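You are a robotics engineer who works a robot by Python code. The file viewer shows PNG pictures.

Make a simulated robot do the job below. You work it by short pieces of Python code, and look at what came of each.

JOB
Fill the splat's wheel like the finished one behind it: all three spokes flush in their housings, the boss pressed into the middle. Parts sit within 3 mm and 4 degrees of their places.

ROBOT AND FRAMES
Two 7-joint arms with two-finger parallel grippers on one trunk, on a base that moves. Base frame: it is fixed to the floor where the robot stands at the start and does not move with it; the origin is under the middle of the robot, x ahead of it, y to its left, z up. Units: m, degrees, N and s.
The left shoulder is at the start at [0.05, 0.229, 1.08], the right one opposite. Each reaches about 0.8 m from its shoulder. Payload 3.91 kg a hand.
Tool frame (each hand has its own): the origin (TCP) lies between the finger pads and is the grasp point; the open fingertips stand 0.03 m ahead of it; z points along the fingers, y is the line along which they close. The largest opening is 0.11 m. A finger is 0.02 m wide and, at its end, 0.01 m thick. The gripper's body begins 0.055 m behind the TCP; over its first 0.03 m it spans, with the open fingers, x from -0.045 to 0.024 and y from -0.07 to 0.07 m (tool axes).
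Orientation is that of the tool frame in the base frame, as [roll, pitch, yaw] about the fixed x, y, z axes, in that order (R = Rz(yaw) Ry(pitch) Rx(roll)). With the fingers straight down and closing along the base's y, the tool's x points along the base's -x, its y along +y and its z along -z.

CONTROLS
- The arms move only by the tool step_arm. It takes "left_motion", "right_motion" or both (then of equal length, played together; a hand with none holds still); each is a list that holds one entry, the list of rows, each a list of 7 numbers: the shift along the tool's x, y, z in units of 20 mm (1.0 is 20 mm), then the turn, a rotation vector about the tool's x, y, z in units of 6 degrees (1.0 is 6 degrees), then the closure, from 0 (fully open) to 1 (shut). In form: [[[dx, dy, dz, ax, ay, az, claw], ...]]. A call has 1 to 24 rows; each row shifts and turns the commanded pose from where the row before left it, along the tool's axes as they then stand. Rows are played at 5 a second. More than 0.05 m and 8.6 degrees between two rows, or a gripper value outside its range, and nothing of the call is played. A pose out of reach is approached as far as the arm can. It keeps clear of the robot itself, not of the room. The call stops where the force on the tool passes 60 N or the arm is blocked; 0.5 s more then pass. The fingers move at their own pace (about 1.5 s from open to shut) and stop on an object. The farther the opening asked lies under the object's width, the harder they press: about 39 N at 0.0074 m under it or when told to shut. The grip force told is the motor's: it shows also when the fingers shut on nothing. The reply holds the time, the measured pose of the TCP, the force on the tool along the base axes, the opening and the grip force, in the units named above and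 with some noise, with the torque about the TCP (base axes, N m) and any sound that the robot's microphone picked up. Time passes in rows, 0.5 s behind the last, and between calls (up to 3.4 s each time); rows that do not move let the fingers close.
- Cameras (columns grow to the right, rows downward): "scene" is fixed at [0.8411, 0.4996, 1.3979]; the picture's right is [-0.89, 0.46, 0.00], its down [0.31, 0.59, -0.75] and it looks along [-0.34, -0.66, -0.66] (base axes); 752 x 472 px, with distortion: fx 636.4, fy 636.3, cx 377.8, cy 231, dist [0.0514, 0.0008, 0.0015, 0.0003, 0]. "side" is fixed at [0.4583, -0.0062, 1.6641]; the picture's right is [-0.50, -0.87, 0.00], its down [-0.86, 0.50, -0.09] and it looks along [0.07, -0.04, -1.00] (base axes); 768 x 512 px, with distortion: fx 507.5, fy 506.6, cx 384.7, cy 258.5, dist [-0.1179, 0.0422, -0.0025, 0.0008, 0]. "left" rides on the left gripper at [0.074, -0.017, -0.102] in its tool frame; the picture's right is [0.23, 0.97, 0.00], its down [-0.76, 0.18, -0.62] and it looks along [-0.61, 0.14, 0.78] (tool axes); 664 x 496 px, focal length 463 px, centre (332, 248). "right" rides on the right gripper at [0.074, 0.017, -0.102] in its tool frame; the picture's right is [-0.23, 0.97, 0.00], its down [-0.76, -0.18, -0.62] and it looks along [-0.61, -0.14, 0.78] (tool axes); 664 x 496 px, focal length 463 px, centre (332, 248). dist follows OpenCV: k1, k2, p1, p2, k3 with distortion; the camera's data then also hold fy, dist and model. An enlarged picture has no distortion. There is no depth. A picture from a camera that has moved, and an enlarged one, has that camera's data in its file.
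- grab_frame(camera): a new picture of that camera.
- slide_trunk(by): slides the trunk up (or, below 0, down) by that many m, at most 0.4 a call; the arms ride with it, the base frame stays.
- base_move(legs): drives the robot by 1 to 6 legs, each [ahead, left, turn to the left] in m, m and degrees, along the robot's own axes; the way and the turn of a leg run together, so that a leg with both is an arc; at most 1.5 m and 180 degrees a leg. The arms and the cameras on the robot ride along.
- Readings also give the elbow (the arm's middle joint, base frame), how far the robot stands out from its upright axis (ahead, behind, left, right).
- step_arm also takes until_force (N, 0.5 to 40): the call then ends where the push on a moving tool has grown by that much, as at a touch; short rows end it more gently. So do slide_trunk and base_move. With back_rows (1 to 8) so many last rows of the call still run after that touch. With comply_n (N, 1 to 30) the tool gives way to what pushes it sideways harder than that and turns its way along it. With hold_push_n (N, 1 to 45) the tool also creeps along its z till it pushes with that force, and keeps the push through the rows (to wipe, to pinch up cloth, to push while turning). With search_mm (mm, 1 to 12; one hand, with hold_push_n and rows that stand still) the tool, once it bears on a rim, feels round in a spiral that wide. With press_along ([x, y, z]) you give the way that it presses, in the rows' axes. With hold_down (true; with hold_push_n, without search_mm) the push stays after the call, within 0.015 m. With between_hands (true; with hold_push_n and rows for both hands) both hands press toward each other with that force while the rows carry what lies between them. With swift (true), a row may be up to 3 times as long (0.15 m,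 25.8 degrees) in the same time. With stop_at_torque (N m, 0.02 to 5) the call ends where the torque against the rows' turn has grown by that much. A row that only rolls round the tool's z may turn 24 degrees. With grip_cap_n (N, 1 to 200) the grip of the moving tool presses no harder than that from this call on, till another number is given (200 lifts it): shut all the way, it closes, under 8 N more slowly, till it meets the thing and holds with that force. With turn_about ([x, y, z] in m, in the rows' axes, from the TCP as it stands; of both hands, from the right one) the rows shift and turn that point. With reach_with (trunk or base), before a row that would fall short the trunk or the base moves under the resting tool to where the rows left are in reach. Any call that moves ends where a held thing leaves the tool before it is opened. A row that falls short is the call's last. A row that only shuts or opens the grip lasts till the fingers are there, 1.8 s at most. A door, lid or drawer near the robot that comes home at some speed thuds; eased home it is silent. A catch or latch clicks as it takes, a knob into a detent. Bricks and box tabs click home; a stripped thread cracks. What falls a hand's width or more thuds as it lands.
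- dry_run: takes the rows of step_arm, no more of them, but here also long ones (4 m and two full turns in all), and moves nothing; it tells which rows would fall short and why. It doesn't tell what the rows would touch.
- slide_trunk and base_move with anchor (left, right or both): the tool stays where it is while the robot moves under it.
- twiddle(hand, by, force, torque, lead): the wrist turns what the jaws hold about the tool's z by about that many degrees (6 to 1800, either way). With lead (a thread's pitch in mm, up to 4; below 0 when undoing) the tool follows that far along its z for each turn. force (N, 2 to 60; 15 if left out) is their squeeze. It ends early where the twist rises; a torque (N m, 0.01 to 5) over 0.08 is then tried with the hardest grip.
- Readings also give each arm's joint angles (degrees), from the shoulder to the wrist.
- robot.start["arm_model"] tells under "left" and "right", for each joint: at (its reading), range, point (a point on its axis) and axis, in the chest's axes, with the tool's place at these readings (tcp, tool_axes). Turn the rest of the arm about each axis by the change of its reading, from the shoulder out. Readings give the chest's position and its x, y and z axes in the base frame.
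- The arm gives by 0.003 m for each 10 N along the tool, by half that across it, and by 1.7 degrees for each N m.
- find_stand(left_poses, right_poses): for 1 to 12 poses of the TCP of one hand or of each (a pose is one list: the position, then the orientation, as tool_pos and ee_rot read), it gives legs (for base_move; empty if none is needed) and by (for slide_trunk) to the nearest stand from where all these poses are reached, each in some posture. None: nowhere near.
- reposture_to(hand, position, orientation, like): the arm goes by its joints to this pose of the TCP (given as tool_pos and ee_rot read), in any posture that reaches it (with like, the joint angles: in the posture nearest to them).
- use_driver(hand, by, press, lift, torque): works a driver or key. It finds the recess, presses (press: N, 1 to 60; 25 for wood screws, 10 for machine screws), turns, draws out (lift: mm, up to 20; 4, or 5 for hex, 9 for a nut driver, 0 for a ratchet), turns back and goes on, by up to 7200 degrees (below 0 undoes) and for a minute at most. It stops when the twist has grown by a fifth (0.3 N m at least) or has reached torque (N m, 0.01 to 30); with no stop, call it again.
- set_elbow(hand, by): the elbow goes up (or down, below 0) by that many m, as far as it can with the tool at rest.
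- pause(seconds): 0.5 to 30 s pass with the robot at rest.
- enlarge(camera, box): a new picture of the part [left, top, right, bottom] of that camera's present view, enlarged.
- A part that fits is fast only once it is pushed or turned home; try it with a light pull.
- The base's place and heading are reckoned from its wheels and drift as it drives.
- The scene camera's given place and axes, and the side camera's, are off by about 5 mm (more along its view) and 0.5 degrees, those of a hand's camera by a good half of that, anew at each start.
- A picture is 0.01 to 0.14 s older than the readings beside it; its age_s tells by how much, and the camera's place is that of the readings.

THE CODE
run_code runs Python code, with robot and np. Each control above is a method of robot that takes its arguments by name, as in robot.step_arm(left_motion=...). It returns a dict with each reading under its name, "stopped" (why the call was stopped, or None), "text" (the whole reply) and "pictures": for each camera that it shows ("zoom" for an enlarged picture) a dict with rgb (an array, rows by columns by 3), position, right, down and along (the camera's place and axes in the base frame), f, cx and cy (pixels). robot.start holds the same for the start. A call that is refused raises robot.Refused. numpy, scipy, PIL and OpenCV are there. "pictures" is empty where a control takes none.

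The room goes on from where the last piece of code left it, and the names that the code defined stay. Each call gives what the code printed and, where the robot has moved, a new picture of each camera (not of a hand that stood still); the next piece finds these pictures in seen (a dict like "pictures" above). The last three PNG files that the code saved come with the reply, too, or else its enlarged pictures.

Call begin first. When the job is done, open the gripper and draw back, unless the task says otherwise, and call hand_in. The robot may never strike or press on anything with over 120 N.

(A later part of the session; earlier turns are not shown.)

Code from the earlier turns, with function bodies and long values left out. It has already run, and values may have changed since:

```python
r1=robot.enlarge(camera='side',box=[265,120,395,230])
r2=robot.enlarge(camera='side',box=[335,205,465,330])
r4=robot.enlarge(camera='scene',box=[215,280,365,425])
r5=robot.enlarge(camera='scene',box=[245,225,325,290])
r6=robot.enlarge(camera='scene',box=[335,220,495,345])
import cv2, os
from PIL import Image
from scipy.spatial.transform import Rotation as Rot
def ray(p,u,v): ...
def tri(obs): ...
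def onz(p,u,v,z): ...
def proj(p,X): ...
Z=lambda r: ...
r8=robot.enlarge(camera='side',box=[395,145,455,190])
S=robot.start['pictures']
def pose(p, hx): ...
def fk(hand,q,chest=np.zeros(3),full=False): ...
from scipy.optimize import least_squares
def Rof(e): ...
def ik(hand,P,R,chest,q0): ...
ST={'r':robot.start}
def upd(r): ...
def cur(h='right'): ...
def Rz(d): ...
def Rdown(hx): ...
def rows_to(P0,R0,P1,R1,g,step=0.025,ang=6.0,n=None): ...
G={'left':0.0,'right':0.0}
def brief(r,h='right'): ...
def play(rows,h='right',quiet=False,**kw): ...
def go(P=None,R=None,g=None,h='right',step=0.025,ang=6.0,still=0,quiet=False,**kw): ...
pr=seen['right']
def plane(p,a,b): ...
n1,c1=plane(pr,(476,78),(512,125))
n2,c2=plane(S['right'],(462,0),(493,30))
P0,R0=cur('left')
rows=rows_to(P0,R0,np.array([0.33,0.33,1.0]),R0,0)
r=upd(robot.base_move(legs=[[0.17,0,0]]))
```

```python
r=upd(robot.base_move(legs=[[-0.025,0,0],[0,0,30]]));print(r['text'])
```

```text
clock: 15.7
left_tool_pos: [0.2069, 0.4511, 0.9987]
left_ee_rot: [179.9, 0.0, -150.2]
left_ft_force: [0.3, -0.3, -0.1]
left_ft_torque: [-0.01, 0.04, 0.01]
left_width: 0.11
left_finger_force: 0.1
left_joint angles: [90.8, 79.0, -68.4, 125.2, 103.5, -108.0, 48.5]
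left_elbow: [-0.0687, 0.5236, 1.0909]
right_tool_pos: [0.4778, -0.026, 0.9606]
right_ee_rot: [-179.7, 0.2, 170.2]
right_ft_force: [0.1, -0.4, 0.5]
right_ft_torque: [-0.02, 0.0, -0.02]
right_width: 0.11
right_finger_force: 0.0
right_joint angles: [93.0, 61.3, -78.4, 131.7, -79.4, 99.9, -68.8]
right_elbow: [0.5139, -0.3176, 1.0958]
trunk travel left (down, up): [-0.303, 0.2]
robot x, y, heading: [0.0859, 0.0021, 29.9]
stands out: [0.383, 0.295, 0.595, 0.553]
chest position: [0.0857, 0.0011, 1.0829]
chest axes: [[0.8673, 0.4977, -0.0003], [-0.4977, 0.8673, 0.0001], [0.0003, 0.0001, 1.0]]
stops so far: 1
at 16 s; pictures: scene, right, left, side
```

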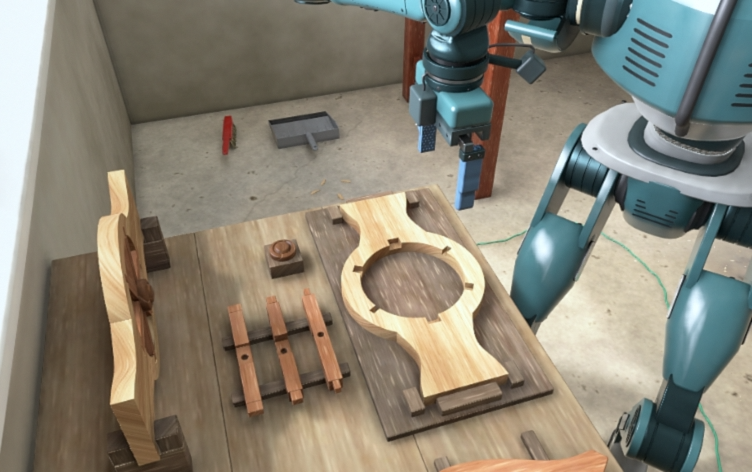

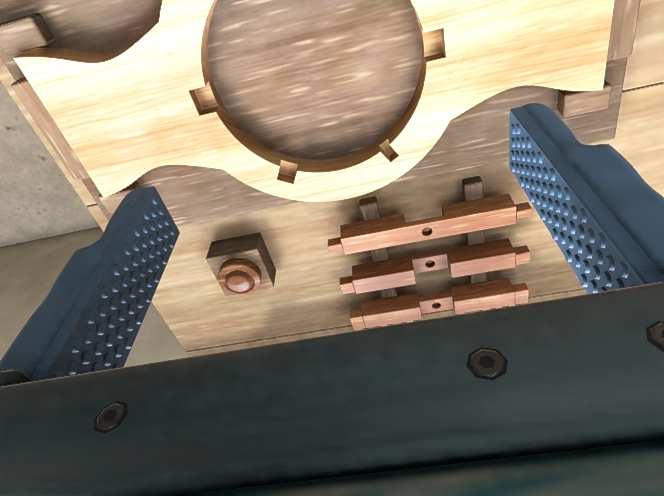

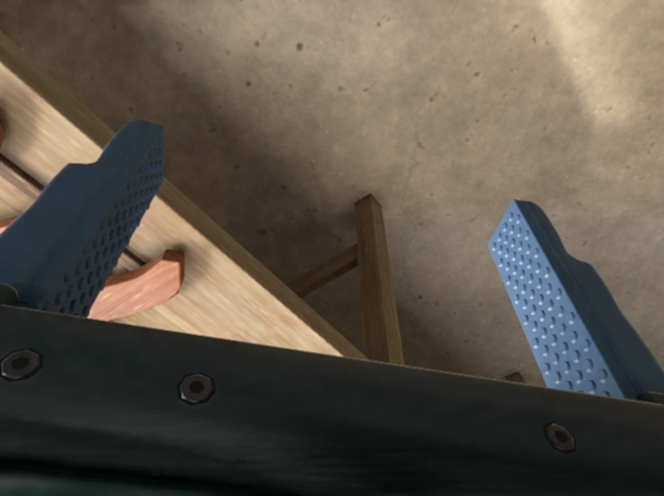

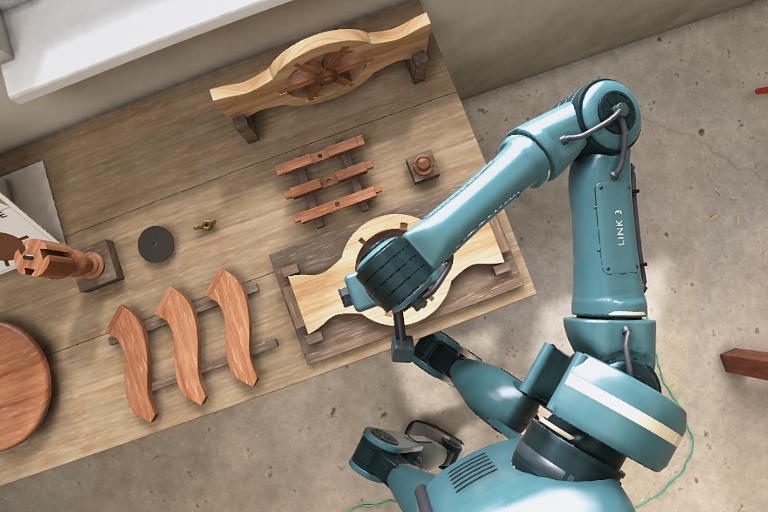

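```python
VIEWS=[]
def shot(cam='right',box=None):
    r=robot.enlarge(camera=cam,box=[int(x) for x in box]) if box is not None else robot.grab_frame(camera=cam)
    p=dict(r['pictures']['zoom' if box is not None else cam])
    p['read']={k:v for k,v in r.items() if k not in('pictures','text')}
    return p
def save(p,name,scale=1):
    im=p['rgb'] if isinstance(p,dict) else p
    im=Image.fromarray(np.asarray(im).astype(np.uint8))
    if scale!=1: im=im.resize((int(im.width*scale),int(im.height*scale)),Image.LANCZOS)
    im.save(name)
p=shot('right',[320,170,545,340]);print(p['read'].keys());rack0=p;save(p,'rack0.png')
WC=np.array([0.499,-0.054,0.73])
def hv(d): return np.array([np.cos(np.radians(d)),np.sin(np.radians(d)),0])
ims=[]
for hx in (200,140,80,20):
    P=WC+hv(hx)*0.05+[0,0,0.14]
    r=go(P,Rdown(hx),still=3)
    if 'out of reach' in r['text']: print(r['text'])
    p=shot('right');VIEWS.append(p);ims.append(p['rgb'])
save(np.vstack([np.hstack(ims[:2]),np.hstack(ims[2:])]),'v.png')
```

```text
dict_keys(['stopped', '2.92 times; it has an f, cx and cy of its own'])
t 17.3 pos [0.4512, -0.0708, 0.8708] rot [179.9, 0.0, -160.1] F [-0.2, 0.2, -0.4] T [0.01, -0.04, 0.01] w 0.11 gf 0.1 q [  79.   73.  -85.  142.  -96.   89. -100.] stop None
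t 20.0 pos [0.4614, -0.0226, 0.868] rot [-179.9, -0.3, 139.8] F [-0.7, -0.4, -0.2] T [0.03, 0.01, -0.02] w 0.11 gf 0.1 q [ 78.  61. -83. 136. -97.  91. -36.] stop None
t 22.7 pos [0.5073, -0.004, 0.8696] rot [179.9, 0.2, 80.1] F [0.0, 0.1, -0.8] T [-0.01, 0.02, -0.05] w 0.11 gf 0.1 q [ 80.  58. -83. 126. -95.  92.  17.] stop None
t 25.6 pos [0.5464, -0.037, 0.8685] rot [-179.9, 0.0, 20.0] F [0.1, -0.2, 0.0] T [0.02, 0.01, -0.03] w 0.11 gf 0.0 q [ 78.  65. -80. 121. -95.  92.  66.] stop None
at 26 s; pictures: scene, right, side, rack0.png, v.png
```

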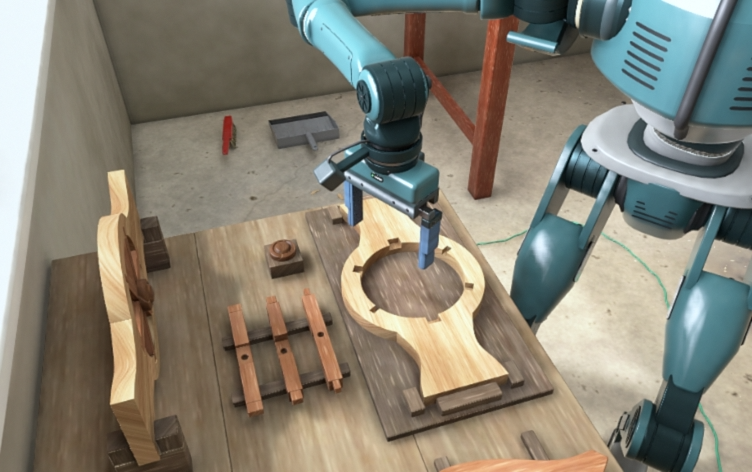

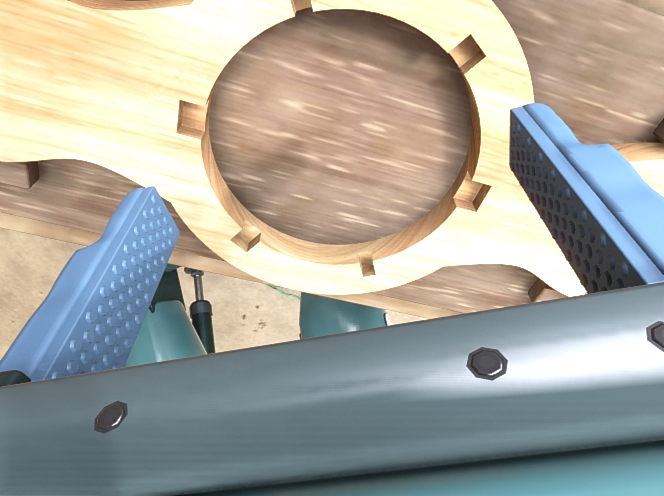

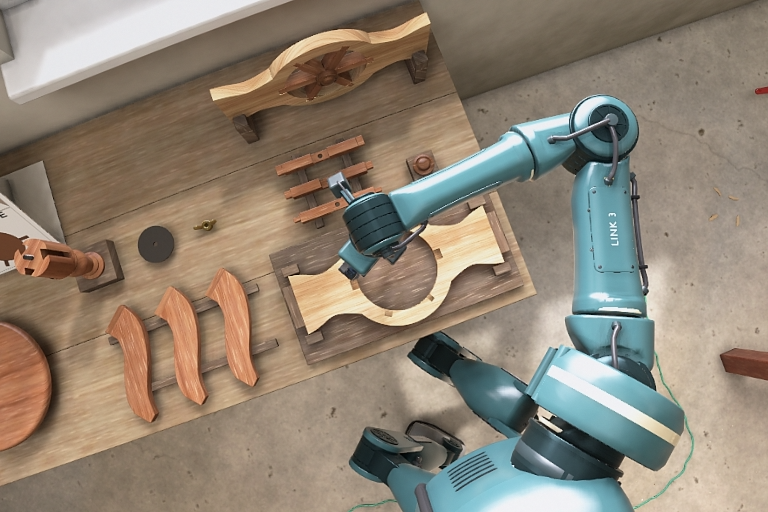

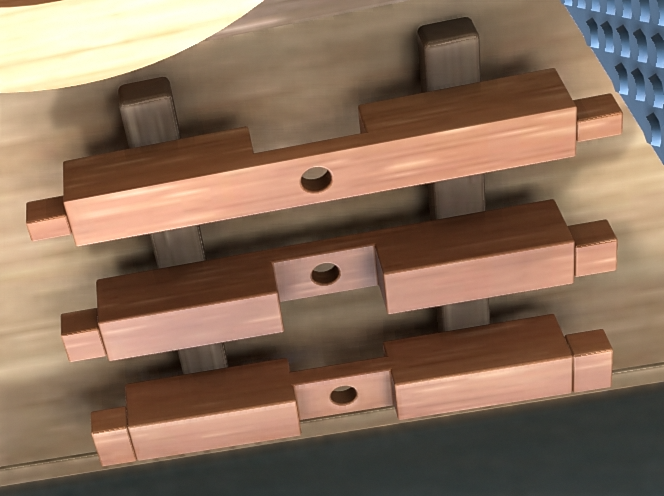

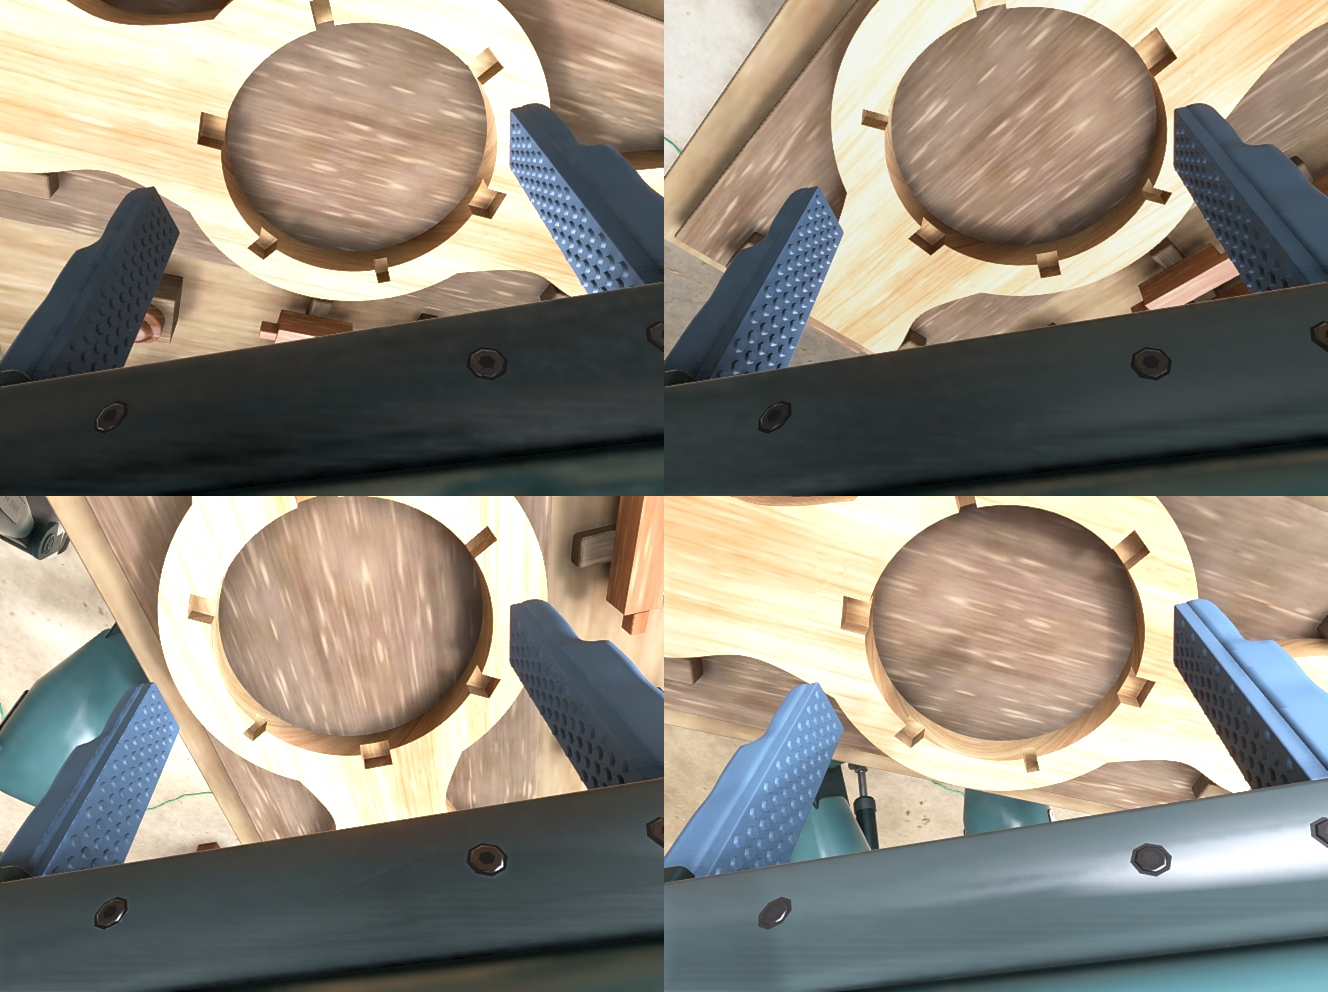

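```python
def camR(p): return np.array([p['right'],p['down'],p['along']],float).T
def mount(p,r,h='right'):
    P=np.array(r[h+'_tool_pos']);R=Rof(r[h+'_ee_rot'])
    return R.T@(np.array(p['position'])-P),R.T@camR(p)
ims=[];MM=[]
for hx,off,dz in ((20,0.08,0.17),(-30,0.06,0.12),(50,0.055,0.09),(110,0.09,0.20),(170,0.06,0.10),(140,0.07,0.13)):
    P=WC+hv(hx)*off+[0,0,dz]
    r=go(P,Rdown(hx),still=3)
    p=shot('right');VIEWS.append(p);ims.append(p['rgb'])
    m=mount(p,r);MM.append(m);print(m[0],Rot.from_matrix(m[1]).as_euler('xyz',degrees=True), list(r['pictures'].keys()))
save(np.vstack([np.hstack(ims[:3]),np.hstack(ims[3:])]),'v.png',0.7)
```

```text
t 26.7 pos [0.5718, -0.0249, 0.9015] rot [179.7, -0.2, 20.2] F [-0.4, 0.0, 0.0] T [0.0, 0.02, -0.03] w 0.11 gf 0.0 q [ 82.  62. -78. 115. -92.  96.  62.] stop None
[ 0.0749  0.0181 -0.1028] [-38.58    -0.0515 103.1275] []
t 29.2 pos [0.5529, -0.0863, 0.8506] rot [-179.8, -0.1, -29.9] F [-0.7, 0.2, -0.3] T [0.0, -0.03, 0.01] w 0.11 gf 0.1 q [ 73.  74. -79. 123. -97.  88. 109.] stop None
[ 0.0738  0.0164 -0.1025] [-38.5709   0.0815 103.265 ] []
t 32.7 pos [0.5345, -0.0119, 0.8185] rot [180.0, 0.4, 49.7] F [-0.4, 0.8, 0.1] T [-0.02, -0.02, 0.01] w 0.11 gf 0.0 q [  76.   59.  -86.  120. -100.   86.   41.] stop None
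[ 0.0742  0.0164 -0.1035] [-38.5041  -0.0254 103.0515] []
t 35.6 pos [0.4684, 0.031, 0.9309] rot [-180.0, 0.0, 110.3] F [-0.4, 0.2, 0.2] T [0.01, 0.01, -0.01] w 0.11 gf 0.0 q [ 87.  49. -78. 127. -86.  99.  -2.] stop None
[ 0.0734  0.0175 -0.1022] [-38.554   -0.0148 103.2809] []
t 38.3 pos [0.4385, -0.0448, 0.8303] rot [179.8, -0.3, 169.7] F [-0.9, -1.2, 0.0] T [-0.02, -0.01, 0.0] w 0.11 gf 0.1 q [  76.   65.  -89.  141. -104.   87.  -64.] stop None
[ 0.0738  0.0201 -0.1016] [-38.6892  -0.0224 103.0518] []
t 40.0 pos [0.4455, -0.0078, 0.8594] rot [179.9, 0.1, 140.2] F [0.2, -0.2, -0.2] T [-0.01, 0.02, -0.03] w 0.11 gf 0.1 q [ 78.  57. -84. 136. -97.  92. -31.] stop None
[ 0.0738  0.0194 -0.1023] [-38.5841  -0.0987 103.0645] []
at 40 s; pictures: scene, right, side, v.png
```

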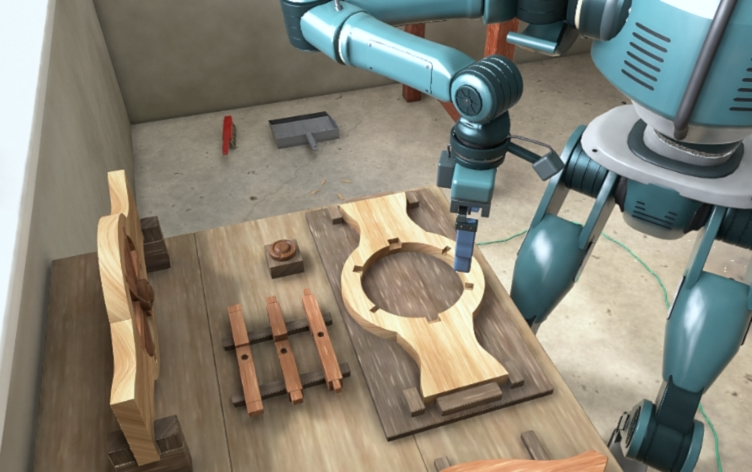

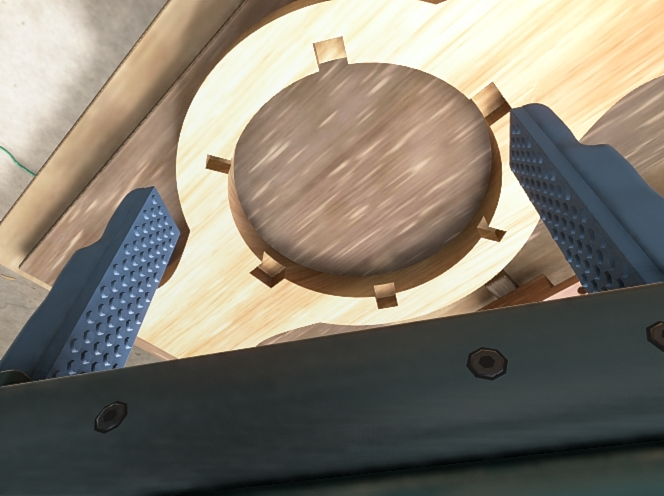

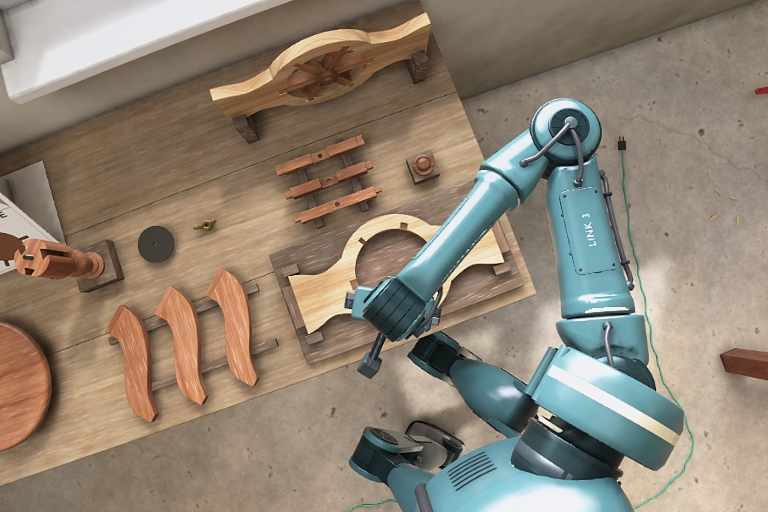

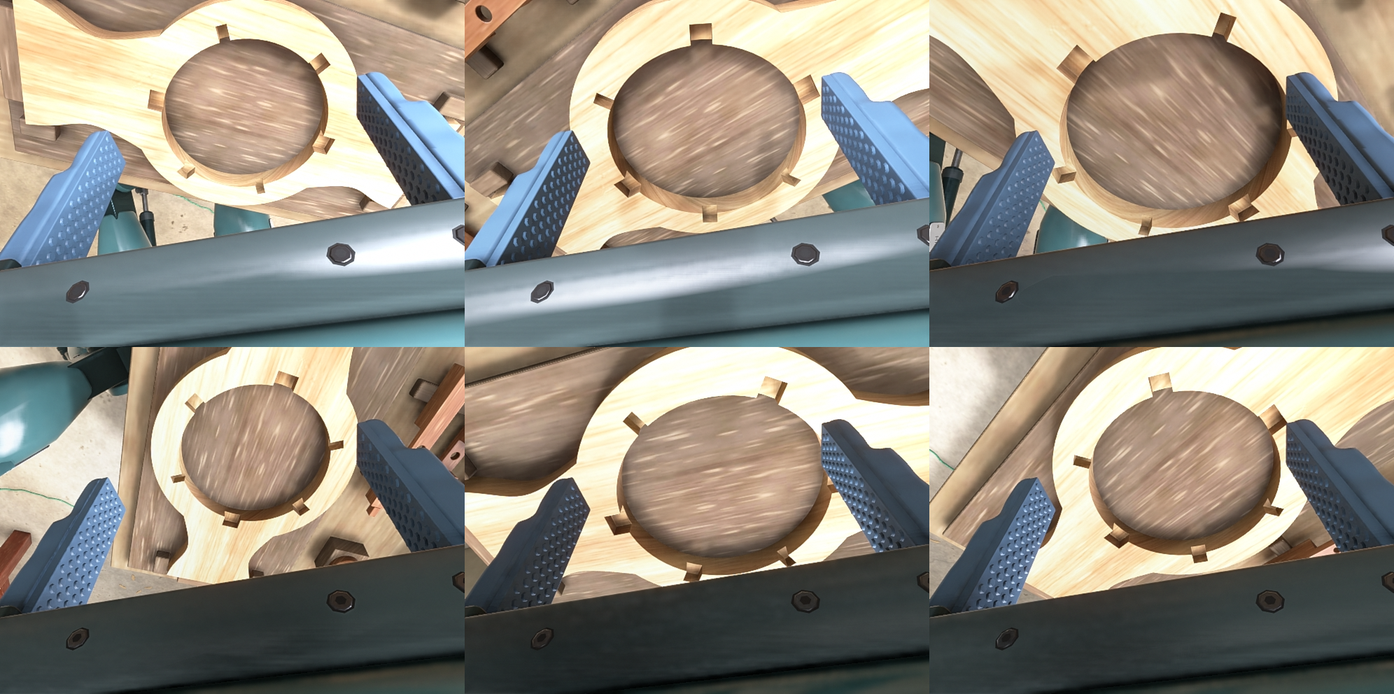

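```python
base=None
for i in range(10):
    r=upd(robot.pause(seconds=0.5));p=shot('right')
    g=cv2.cvtColor(p['rgb'],cv2.COLOR_RGB2GRAY).astype(np.float32)[10:300,190:500]
    if base is None: base=g
    w=np.eye(2,3,dtype=np.float32);_,w=cv2.findTransformECC(base,g,w,cv2.MOTION_TRANSLATION)
    print(r['clock'],r['right_tool_pos'],r['right_ee_rot'],r['chest position'],p['position'],p['along'],w[:,2])
```

```text
40.5 [0.4455, -0.0077, 0.8595] [179.9, 0.1, 140.3] [0.0834, 0.001, 1.0775] [0.4009 0.0543 0.9616] [ 0.3779 -0.4974 -0.7809] [-0.  0.]
41.0 [0.4455, -0.0078, 0.8594] [179.9, 0.1, 140.3] [0.0834, 0.001, 1.0775] [0.4009 0.0543 0.9616] [ 0.3779 -0.4973 -0.781 ] [0.0452 0.005 ]
41.5 [0.4455, -0.0078, 0.8594] [179.9, 0.1, 140.2] [0.0834, 0.001, 1.0775] [0.401  0.0543 0.9616] [ 0.3778 -0.4974 -0.7809] [ 0.095  -0.0465]
42.0 [0.4455, -0.0078, 0.8594] [179.9, 0.1, 140.2] [0.0834, 0.001, 1.0775] [0.401  0.0543 0.9616] [ 0.3778 -0.4974 -0.7809] [ 0.0747 -0.0887]
42.6 [0.4455, -0.0078, 0.8594] [179.9, 0.1, 140.3] [0.0834, 0.001, 1.0775] [0.401  0.0543 0.9616] [ 0.3778 -0.4974 -0.781 ] [ 0.064  -0.0403]
43.1 [0.4455, -0.0078, 0.8594] [179.9, 0.1, 140.3] [0.0834, 0.001, 1.0775] [0.401  0.0543 0.9616] [ 0.3778 -0.4974 -0.781 ] [ 0.1174 -0.0375]
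43.6 [0.4455, -0.0078, 0.8594] [179.9, 0.1, 140.3] [0.0834, 0.001, 1.0775] [0.401  0.0543 0.9616] [ 0.3778 -0.4974 -0.781 ] [ 0.0783 -0.0289]
44.1 [0.4455, -0.0078, 0.8594] [179.9, 0.1, 140.3] [0.0834, 0.001, 1.0775] [0.401  0.0543 0.9616] [ 0.3778 -0.4974 -0.7809] [ 0.1017 -0.0608]
44.6 [0.4455, -0.0078, 0.8594] [179.9, 0.1, 140.3] [0.0834, 0.001, 1.0775] [0.401  0.0543 0.9616] [ 0.3778 -0.4974 -0.7809] [ 0.1042 -0.0346]
45.1 [0.4455, -0.0078, 0.8594] [179.9, 0.1, 140.3] [0.0834, 0.001, 1.0775] [0.401  0.0543 0.9616] [ 0.3778 -0.4974 -0.7809] [ 0.0693 -0.0512]
at 45 s; pictures: scene, side
```

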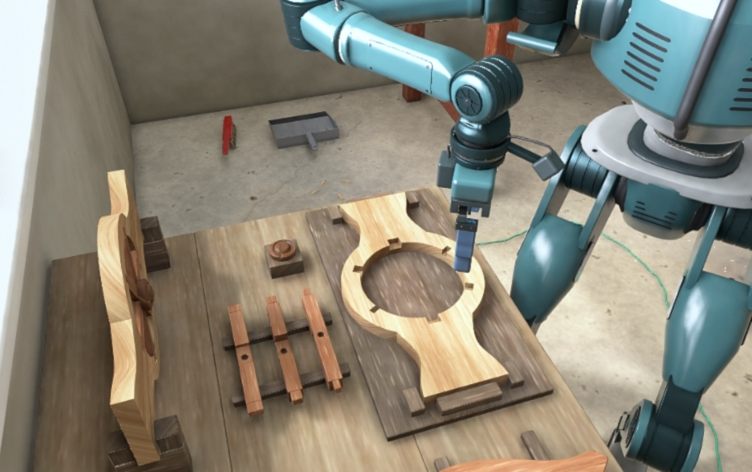

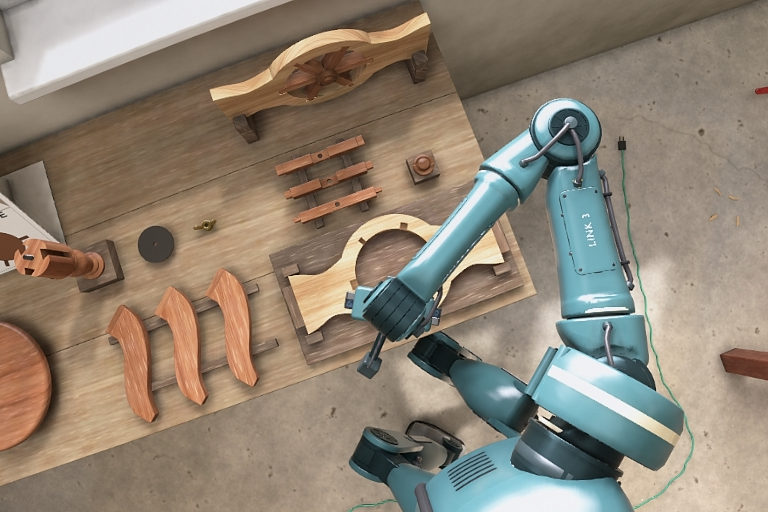

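```python
from scipy.ndimage import map_coordinates, gaussian_filter, gaussian_filter1d
def adj(p,d):
    # d: shift (3, camera axes, m) and rotation vector (3, camera axes, rad)
    R=camR(p);U,_,V=np.linalg.svd(R);R=U@V
    q={k:v for k,v in p.items()};q['position']=np.array(p['position'])+R@d[:3]
    R2=R@Rot.from_rotvec(d[3:]).as_matrix();q['right'],q['down'],q['along']=R2.T
    return q
def wheel_pts(w):
    # returns points, and a second point lying on the solid (bright) side; wheel frame. w: Ri,Ro,w0(wide),w1(medium),w2(narrow)
    Ri,Ro=w[0],w[1];P=[];Q=[]
    for k in range(6):
        u=hv(60*k);n=hv(60*k+90);h=w[2+k%3]/2
        for s in np.linspace(0.2,0.8,5):
            r=Ri+(Ro-Ri)*s
            for sg in (1,-1): P.append(u*r+n*h*sg);Q.append(n*sg)
        for s in np.linspace(-0.65,0.65,5): P.append(u*Ro+n*h*s);Q.append(u)
        for a in np.linspace(11,49,12): P.append(hv(60*k+a)*Ri);Q.append(hv(60*k+a))
    return np.array(P),np.array(Q)
def gray(p,sig=0.7):
    if 'g' not in p: p['g']=gaussian_filter(np.asarray(p['rgb'],np.float32)[:,:,1:].mean(2),sig)
    return p['g']
def blocked(p):
    if 'blk' not in p:
        im=np.asarray(p['rgb'],np.int32);m=(im[:,:,2]>im[:,:,0]+4).astype(np.uint8)
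        m=cv2.morphologyEx(m,cv2.MORPH_OPEN,np.ones((3,3),np.uint8))
        p['blk']=cv2.dilate(m,np.ones((11,11),np.uint8))>0
    return p['blk']
def find_edges(p,cam,P,Q,rng,pol=1,thr=6):
    # P world points, Q direction (world) across the edge, tangent assumed horizontal
    T=np.cross(Q,[0,0,1.]);uv=proj(cam,P);t=proj(cam,P+T*1e-4)-uv;t/=np.linalg.norm(t,axis=1)[:,None]
    n=np.stack([t[:,1],-t[:,0]],1);n*=np.sign(((proj(cam,P+Q*1e-4)-uv)*n).sum(1))[:,None]
    s=np.arange(-rng,rng+.01,0.25);g=gray(p);H,W=g.shape
    pr=0
    for o in (-1,0,1):
        xy=uv[:,None,:]+n[:,None,:]*s[None,:,None]+t[:,None,:]*o
        pr=pr+map_coordinates(g,[xy[...,1],xy[...,0]],order=1,mode='nearest')/3
    d=gaussian_filter1d(pr,2,axis=1,order=1,mode='nearest')*4
    d=d*pol if pol else np.abs(d)
    dw=d*np.exp(-0.5*(s/(rng*0.9))**2)[None,:]
    i=np.clip(dw.argmax(1),1,len(s)-2);k=np.arange(len(P))
    for _ in range(4): i=np.clip(i+(d[k,i+1]>d[k,i])*1-(d[k,i-1]>d[k,i])*1,1,len(s)-2)
    a,b,c=d[k,i-1],d[k,i],d[k,i+1];off=s[i]+0.25*np.clip((a-c)/(2*(a-2*b+c)-1e-9),-1,1)
    e=uv+n*off[:,None]
    ok=(b>thr)&(i>1)&(i<len(s)-2)&(e[:,0]>3)&(e[:,0]<W-4)&(e[:,1]>3)&(e[:,1]<H-4)
    ok&=~blocked(p)[np.clip(e[:,1].astype(int),0,H-1),np.clip(e[:,0].astype(int),0,W-1)]
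    return e,n,ok
def draw(p,uvs,scale=1,col=(0,255,0),im=None):
    im=cv2.resize(np.asarray(p['rgb']).copy(),None,fx=scale,fy=scale,interpolation=cv2.INTER_CUBIC) if im is None else im
    for u,v in uvs:
        if abs(u)<1e4 and abs(v)<1e4: cv2.circle(im,(int(round(((u+.5)*scale-.5)*16)),int(round(((v+.5)*scale-.5)*16))),20,col,-1,cv2.LINE_AA,4)
    return im
wd=np.array([0.0755,0.0885,0.0185,0.0135,0.009]);WH=80.3;WC=np.array([0.499,-0.054,0.7297])
def wheel_world(wd,WC,WH):
    P,Q=wheel_pts(wd);R=Rz(WH);return P@R.T+WC,Q@R.T
def fit_cam(p,wd,WC,WH,d0=np.zeros(6),rngs=(25,15,8,4,3),prior=(0.01,0.01),mask=None):
    P,Q=wheel_world(wd,WC,WH);d=d0.copy()
    for rng in rngs:
        e,n,ok=find_edges(p,adj(p,d),P,Q,rng)
        if mask is not None: ok&=mask
        f=lambda x:np.r_[((proj(adj(p,x),P[ok])-e[ok])*n[ok]).sum(1),(x-d0)[:3]/prior[0]*0.5,(x-d0)[3:]/prior[1]*0.5]
        s=least_squares(f,d,loss='cauchy',f_scale=max(0.4,rng/6),x_scale=0.001);d=s.x
    res=s.fun[:-6]
    return d,(e,n,ok),np.median(np.abs(res))
DS=[];ims=[]
for p in VIEWS:
    d,E,m=fit_cam(p,wd,WC,WH);DS.append(d);print(d[:3]*1000,np.degrees(d[3:]),E[2].sum(),m)
    ims.append(draw(p,proj(adj(p,d),wheel_world(wd,WC,WH)[0]))[:340,120:540])
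save(np.vstack([np.hstack(ims[:4]),np.hstack(ims[4:8]),np.hstack(ims[8:]*2)]),'v.png')
```

```text
[ -5.6724 -11.8542   9.424 ] [-0.359   0.246   0.1293] 155 0.1090692360337934
[-6.4046 -6.5363 12.8489] [-0.3466  0.208   0.2131] 149 0.13962539633947246
[ 2.2145 -3.3551 15.1806] [-0.3853  0.1708  0.1971] 143 0.2168124241744086
[ 5.2571 -5.0026 12.6611] [-0.3358  0.4089  0.304 ] 150 0.12749907328301185
[ 5.7381 -6.4617 12.7134] [-0.1685  0.3464  0.1174] 162 0.15425792539797997
[  6.586  -10.8566   9.635 ] [-0.2828  0.181   0.0413] 162 0.202488689754872
[ 3.0919 -5.8667 15.7616] [-0.3297  0.338   0.2571] 139 0.1498343223197481
[-4.4238 -3.9157 12.5831] [-0.2499  0.3978  0.0821] 162 0.15236300591249313
[-7.697  -9.159  11.7042] [-0.3727  0.306   0.1309] 138 0.15487854450091781
[-6.5399 -6.2681 12.7301] [-0.2839  0.3047  0.2588] 161 0.15406162907928064
at 45 s; pictures: v.png
```

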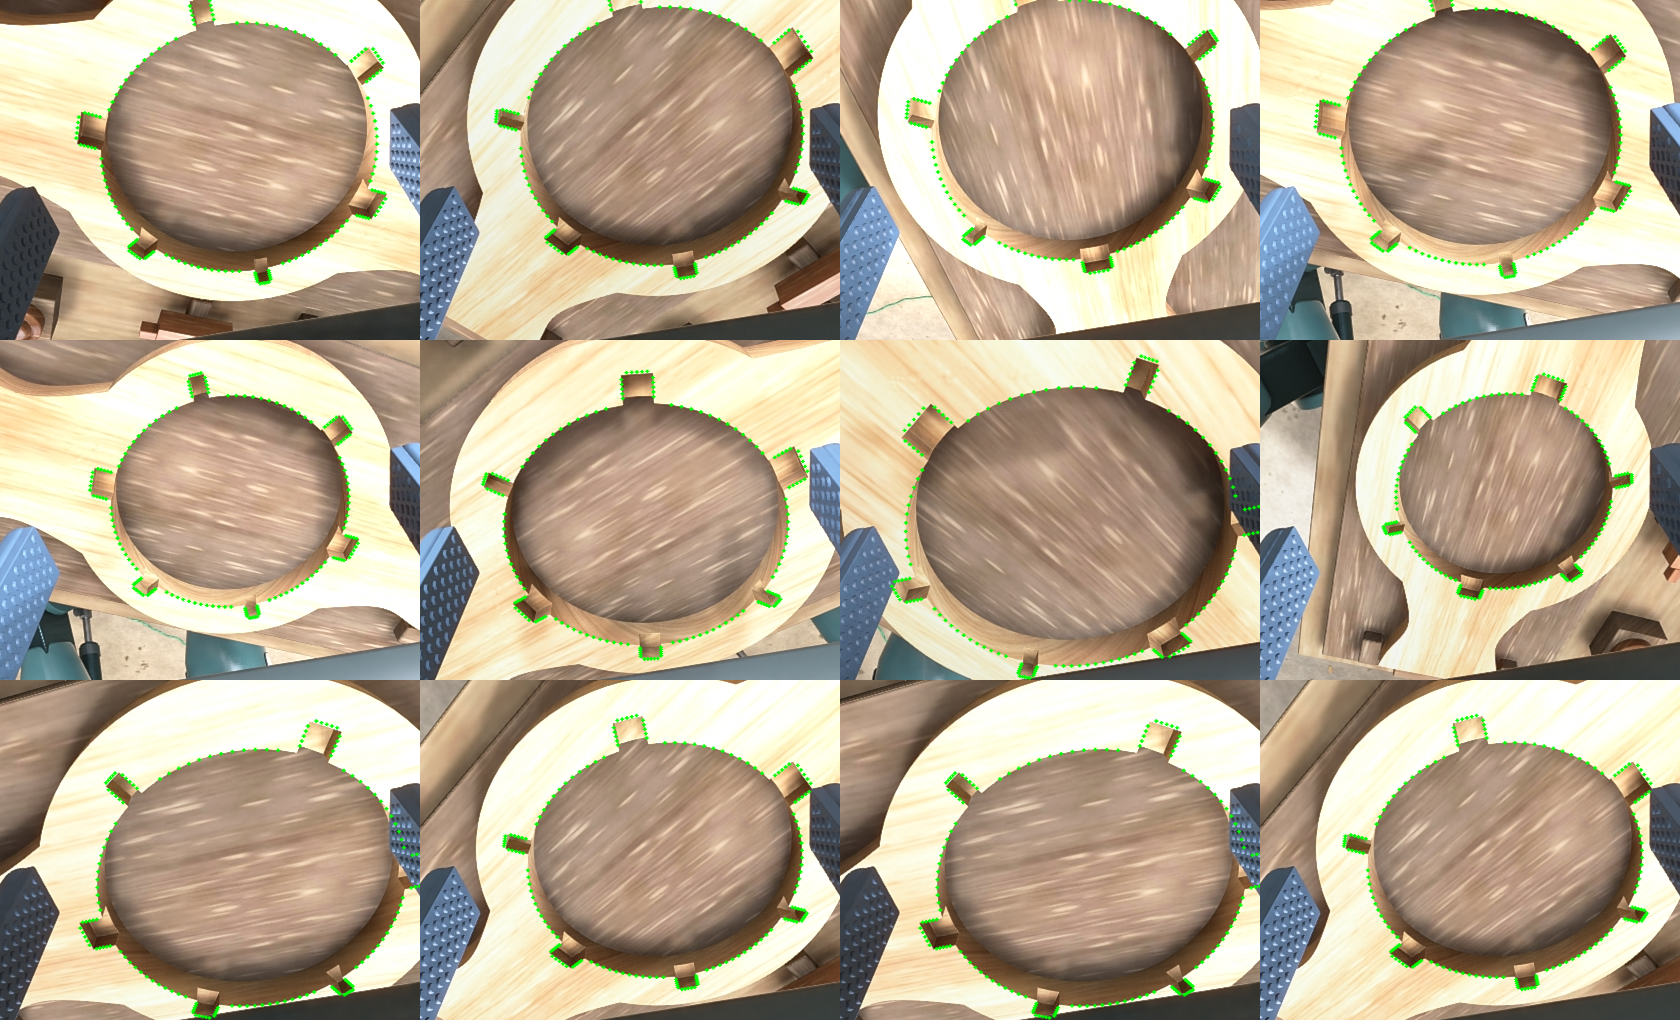

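```python
WCr=WC.copy();WHr=WH
EE=[]
for p,d in zip(VIEWS,DS):
    P,Q=wheel_world(wd,WC,WH);EE.append(find_edges(p,adj(p,d),P,Q,3))
def unpack(x): return x[:5],x[5:8],x[8],x[9:15],x[15:].reshape(-1,6)
def f(x):
    w,c,h,m,ds=unpack(x);P,Q=wheel_world(w,c,h);out=[]
    for p,(e,n,ok),d in zip(VIEWS,EE,ds):
        r_=((proj(adj(p,m+d),P[ok])-e[ok])*n[ok]).sum(1)/0.3
        out.append(np.sign(r_)*np.sqrt(np.log1p(r_**2)))
        out.append(d[:3]/0.0008);out.append(d[3:]/np.radians(0.08))
    out.append(m[:3]/0.003);out.append(m[3:]/np.radians(0.3));out.append([(w[1]-0.0885)/0.0005])
    return np.concatenate(out)
x0=np.r_[wd,WC,WH,np.zeros(6),np.concatenate(DS)]
s=least_squares(f,x0,x_scale=np.r_[[1e-3]*8,0.1,[1e-3]*(len(x0)-9)],max_nfev=60)
wd2,WCr,WHr,MT,ds=unpack(s.x)
cov=np.linalg.inv(s.jac.T@s.jac);sd=np.sqrt(np.diag(cov))
print('dims',wd2*1000,sd[:5]*1000);print('centre',WCr,sd[5:8],WHr,sd[8]);print('mount',MT[:3]*1000,np.degrees(MT[3:]),sd[9:12]*1000,np.degrees(sd[12:15]))
print(np.c_[ds[:,:3]*1000,np.degrees(ds[:,3:])])
for nm,p in (('side',Z(r2)),('scene',Z(r6))):
    d,E,m=fit_cam(p,wd2,WC,WH,rngs=(10,6,4,3));print(nm,d[:3]*1000,np.degrees(d[3:]),E[2].sum(),m)
```

```text
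dims [75.3842 87.5108 18.5486 13.5214  8.4247] [0.3372 0.3913 0.0882 0.0673 0.0464]
centre [ 0.5016 -0.0476  0.7442] [0.0003 0.0003 0.0032] 80.20270461709055 0.2834417644649169
mount [ 0.1382 -0.248   0.0497] [-0.3295  0.2165  0.2448] [0.7234 1.9385 2.3814] [0.0296 0.178  0.2213]
[[ 0.5472 -0.0453  0.5856 -0.0174 -0.0328 -0.0346]
 [-0.5277 -0.1057 -0.2909  0.0091 -0.0443  0.0377]
 [ 1.7249  0.2224  0.1016 -0.0814  0.008   0.0408]
 [-0.2152  1.1819 -0.3575 -0.0768  0.0113  0.1043]
 [ 0.1421 -0.5191 -0.1467  0.0619  0.0163 -0.0513]
 [-0.0182  0.015   0.4031 -0.0134 -0.0554 -0.0847]
 [-0.1049 -1.0456  1.0672  0.0254 -0.0145  0.0767]
 [-0.5722 -0.0074 -1.6491  0.0107  0.0759 -0.0979]
 [-0.6614  0.0739  0.6179 -0.0015  0.0426 -0.044 ]
 [-0.3291  0.2292 -0.3295  0.0601  0.008   0.0705]]
side [3.6784 2.4915 8.6696] [ 0.0804 -0.2186  0.0399] 162 0.1399326072537485
scene [-5.6524 -0.7538 12.3886] [-0.0948  0.3552  0.04  ] 162 0.08639772891826591
at 45 s; pictures: none, as the robot has not moved
```

```python
wd=wd2.copy();WC=WCr.copy();WH=WHr
T=WC+hv(WH+180)*0.125
r=go([T[0],T[1],0.81],Rdown(80.2),g=1.0,still=4)
r=go([T[0],T[1],0.787],still=2)
r=go([T[0],T[1],0.752],step=0.0015,until_force=3)
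print(r['text'])
r=upd(robot.pause(seconds=0.5));brief(r)
ptouch=shot('right');ptouch_s=shot('scene',[335,160,455,280]);save(ptouch_s,'a.png')
```

```text
t 48.2 pos [0.4817, -0.1707, 0.81] rot [180.0, 0.0, 80.0] F [0.3, -0.3, -0.1] T [0.0, 0.04, 0.01] w 0.0 gf 30.6 q [  66.   95.  -87.  139. -104.   75.   -5.] stop None
t 48.9 pos [0.4813, -0.1701, 0.7861] rot [-179.9, -0.1, 80.2] F [0.2, -0.4, -0.3] T [0.0, -0.07, -0.05] w 0.0 gf 30.5 q [  63.   93.  -89.  138. -108.   72.   -3.] stop None
t 51.8 pos [0.4799, -0.1711, 0.7729] rot [-179.9, -0.1, 80.2] F [0.3, 0.4, 0.2] T [-0.03, -0.01, 0.02] w 0.0 gf 30.2 q [  61.   92.  -90.  136. -111.   70.   -3.] stop stopped in row 12 (right hand): the force on the tool changed by as much as was asked; the commanded pose now lies on the row's line, as far along as the tool got
clock: 51.8
left_tool_pos: [0.2061, 0.4511, 0.9996]
left_ee_rot: [179.9, 0.0, -150.2]
left_ft_force: [0.6, 0.3, 0.1]
left_ft_torque: [0.03, 0.01, -0.02]
left_width: 0.11
left_finger_force: 0.1
left_joint angles: [92.5, 78.7, -69.2, 124.8, 104.2, -108.6, 48.6]
left_elbow: [-0.0691, 0.5242, 1.0898]
right_tool_pos: [0.4799, -0.1711, 0.7729]
right_ee_rot: [-179.9, -0.1, 80.2]
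right_ft_force: [0.3, 0.4, 0.2]
right_ft_torque: [-0.03, -0.01, 0.02]
right_width: 0.0
right_finger_force: 30.2
right_joint angles: [61.3, 92.3, -90.2, 136.2, -110.8, 69.6, -2.7]
right_elbow: [0.3999, -0.4403, 1.0758]
right joints allow a turn about the tool's z of: [170.0, -170.0]
trunk travel left (down, up): [-0.298, 0.205]
robot x, y, heading: [0.0858, 0.0021, 30.0]
stands out: [0.378, 0.295, 0.595, 0.602]
chest position: [0.0834, 0.001, 1.0775]
chest axes: [[0.8671, 0.4981, 0.0], [-0.4981, 0.8671, 0.0], [0.0, 0.0, 1.0]]
stops so far: 1
stopped in row 12 (right hand): the force on the tool changed by as much as was asked; the commanded pose now lies on the row's line, as far along as the tool got
t 52.3 pos [0.4799, -0.1711, 0.7729] rot [-179.9, -0.1, 80.2] F [0.8, -0.1, -0.4] T [-0.03, 0.02, 0.03] w 0.0 gf 30.5 q [  61.   92.  -90.  136. -111.   70.   -3.] stop None
at 52 s; pictures: scene, right, side, a.png
```

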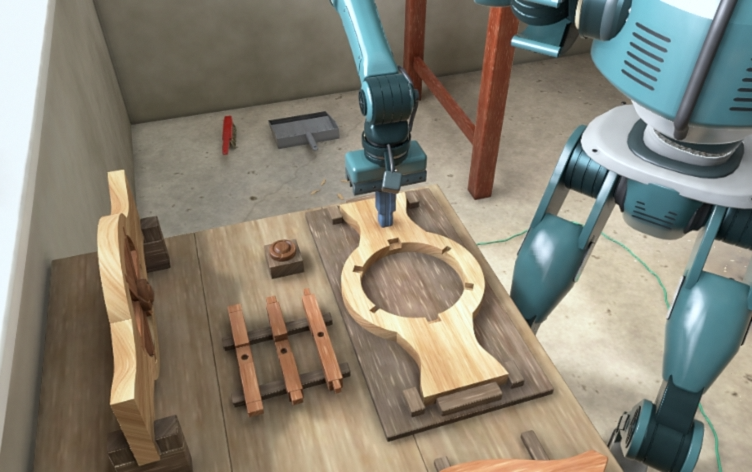

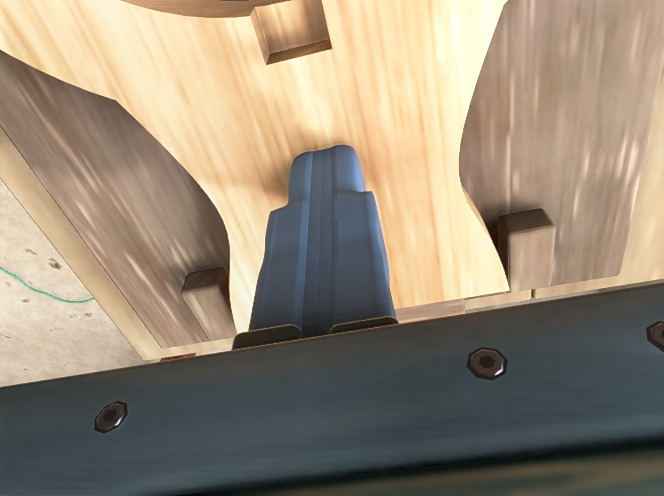

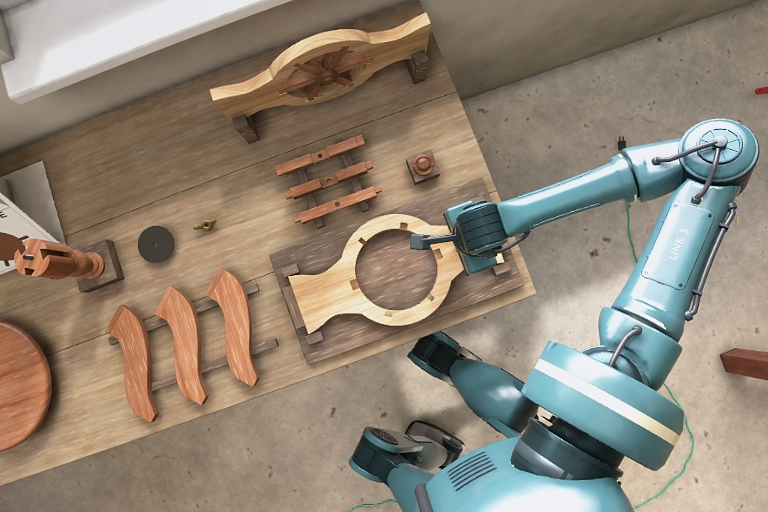

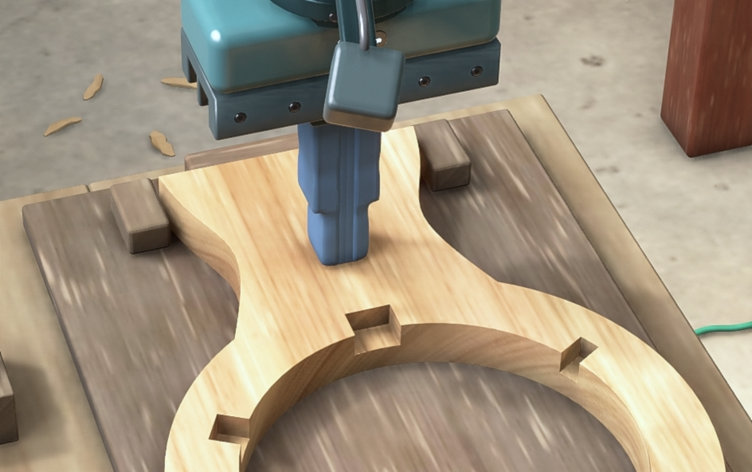

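```python
r=go([T[0],T[1],0.87],still=0)
def f2(x): return np.r_[f(x),(x[7]-0.7422)/0.001]
s=least_squares(f2,s.x,x_scale=np.r_[[1e-3]*8,0.1,[1e-3]*(len(x0)-9)],max_nfev=60)
wd,WC,WH,MT,ds=unpack(s.x);wd=wd.copy();WC=WC.copy();MT=MT.copy()
print(wd*1000,WC,WH,MT[:3]*1000,np.degrees(MT[3:]))
DF={}
for nm,p in (('side',Z(r2)),('scene',Z(r6))):
    d,E,m=fit_cam(p,wd,WC,WH,rngs=(10,6,4,3));DF[nm]=d;print(nm,d[:3]*1000,np.degrees(d[3:]),E[2].sum(),m)
sd_,sc_=adj(Z(r1),DF['side']),adj(Z(r4),DF['scene'])
for n,a_,b_ in [('A hole',(340,171),(229,250)),('B hole',(384,288),(356,230)),('C hole',(421,394),(476,177))]:
    print(n,tri([(sd_,*a_),(sc_,*b_)]))
print('boss',tri([(adj(Z(r8),DF['side']),367,218),(adj(Z(r5),DF['scene']),357,155)]))
RV=[]
for P,hx in (([0.65,-0.02,0.85],170.2),([0.72,0.04,0.87],80.2)):
    r=go(P,Rdown(hx),g=0.0,still=3);p=shot('right');RV.append(p)
save(np.hstack([p['rgb'] for p in RV]),'v.png')
```

```text
t 53.6 pos [0.4782, -0.1709, 0.8703] rot [-179.9, -0.2, 80.2] F [0.2, 0.1, 0.3] T [0.01, 0.0, -0.01] w 0.0 gf 30.5 q [ 70.  98. -76. 142. -93.  84.  -6.] stop None
[75.4452 87.5817 18.5637 13.5324  8.4315] [ 0.5016 -0.0476  0.7424] 80.20238123841668 [ 0.1277 -1.3407  1.2483] [-0.3294  0.2164  0.2451]
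side [-1.5187  2.4115 -4.8343] [ 0.0866 -0.3205  0.141 ] 162 0.14159991781363457
scene [-6.144  -5.7202 -1.862 ] [-0.0933  0.4279  0.1048] 162 0.08701631166365595
A hole (array([ 0.7596, -0.0308,  0.7353]), [0.03, 0.03])
B hole (array([ 0.7101, -0.0226,  0.7277]), [0.12, 0.12])
C hole (array([ 0.6605, -0.0137,  0.7426]), [0.03, 0.03])
boss (array([ 0.6452, -0.1897,  0.748 ]), [0.02, 0.02])
t 57.4 pos [0.6521, -0.0192, 0.8506] rot [-179.9, 0.0, 169.8] F [-0.5, 0.2, 0.8] T [0.03, -0.01, 0.02] w 0.1095 gf 0.0 q [  76.   55.  -78.   95.  -98.   92. -101.] stop None
t 61.1 pos [0.7198, 0.0404, 0.8692] rot [179.8, -0.2, 80.5] F [-0.5, -0.8, -0.4] T [-0.02, -0.01, -0.01] w 0.1095 gf 0.1 q [  80.   40.  -76.   70. -100.   94.  -21.] stop None
at 61 s; pictures: scene, right, side, v.png
```

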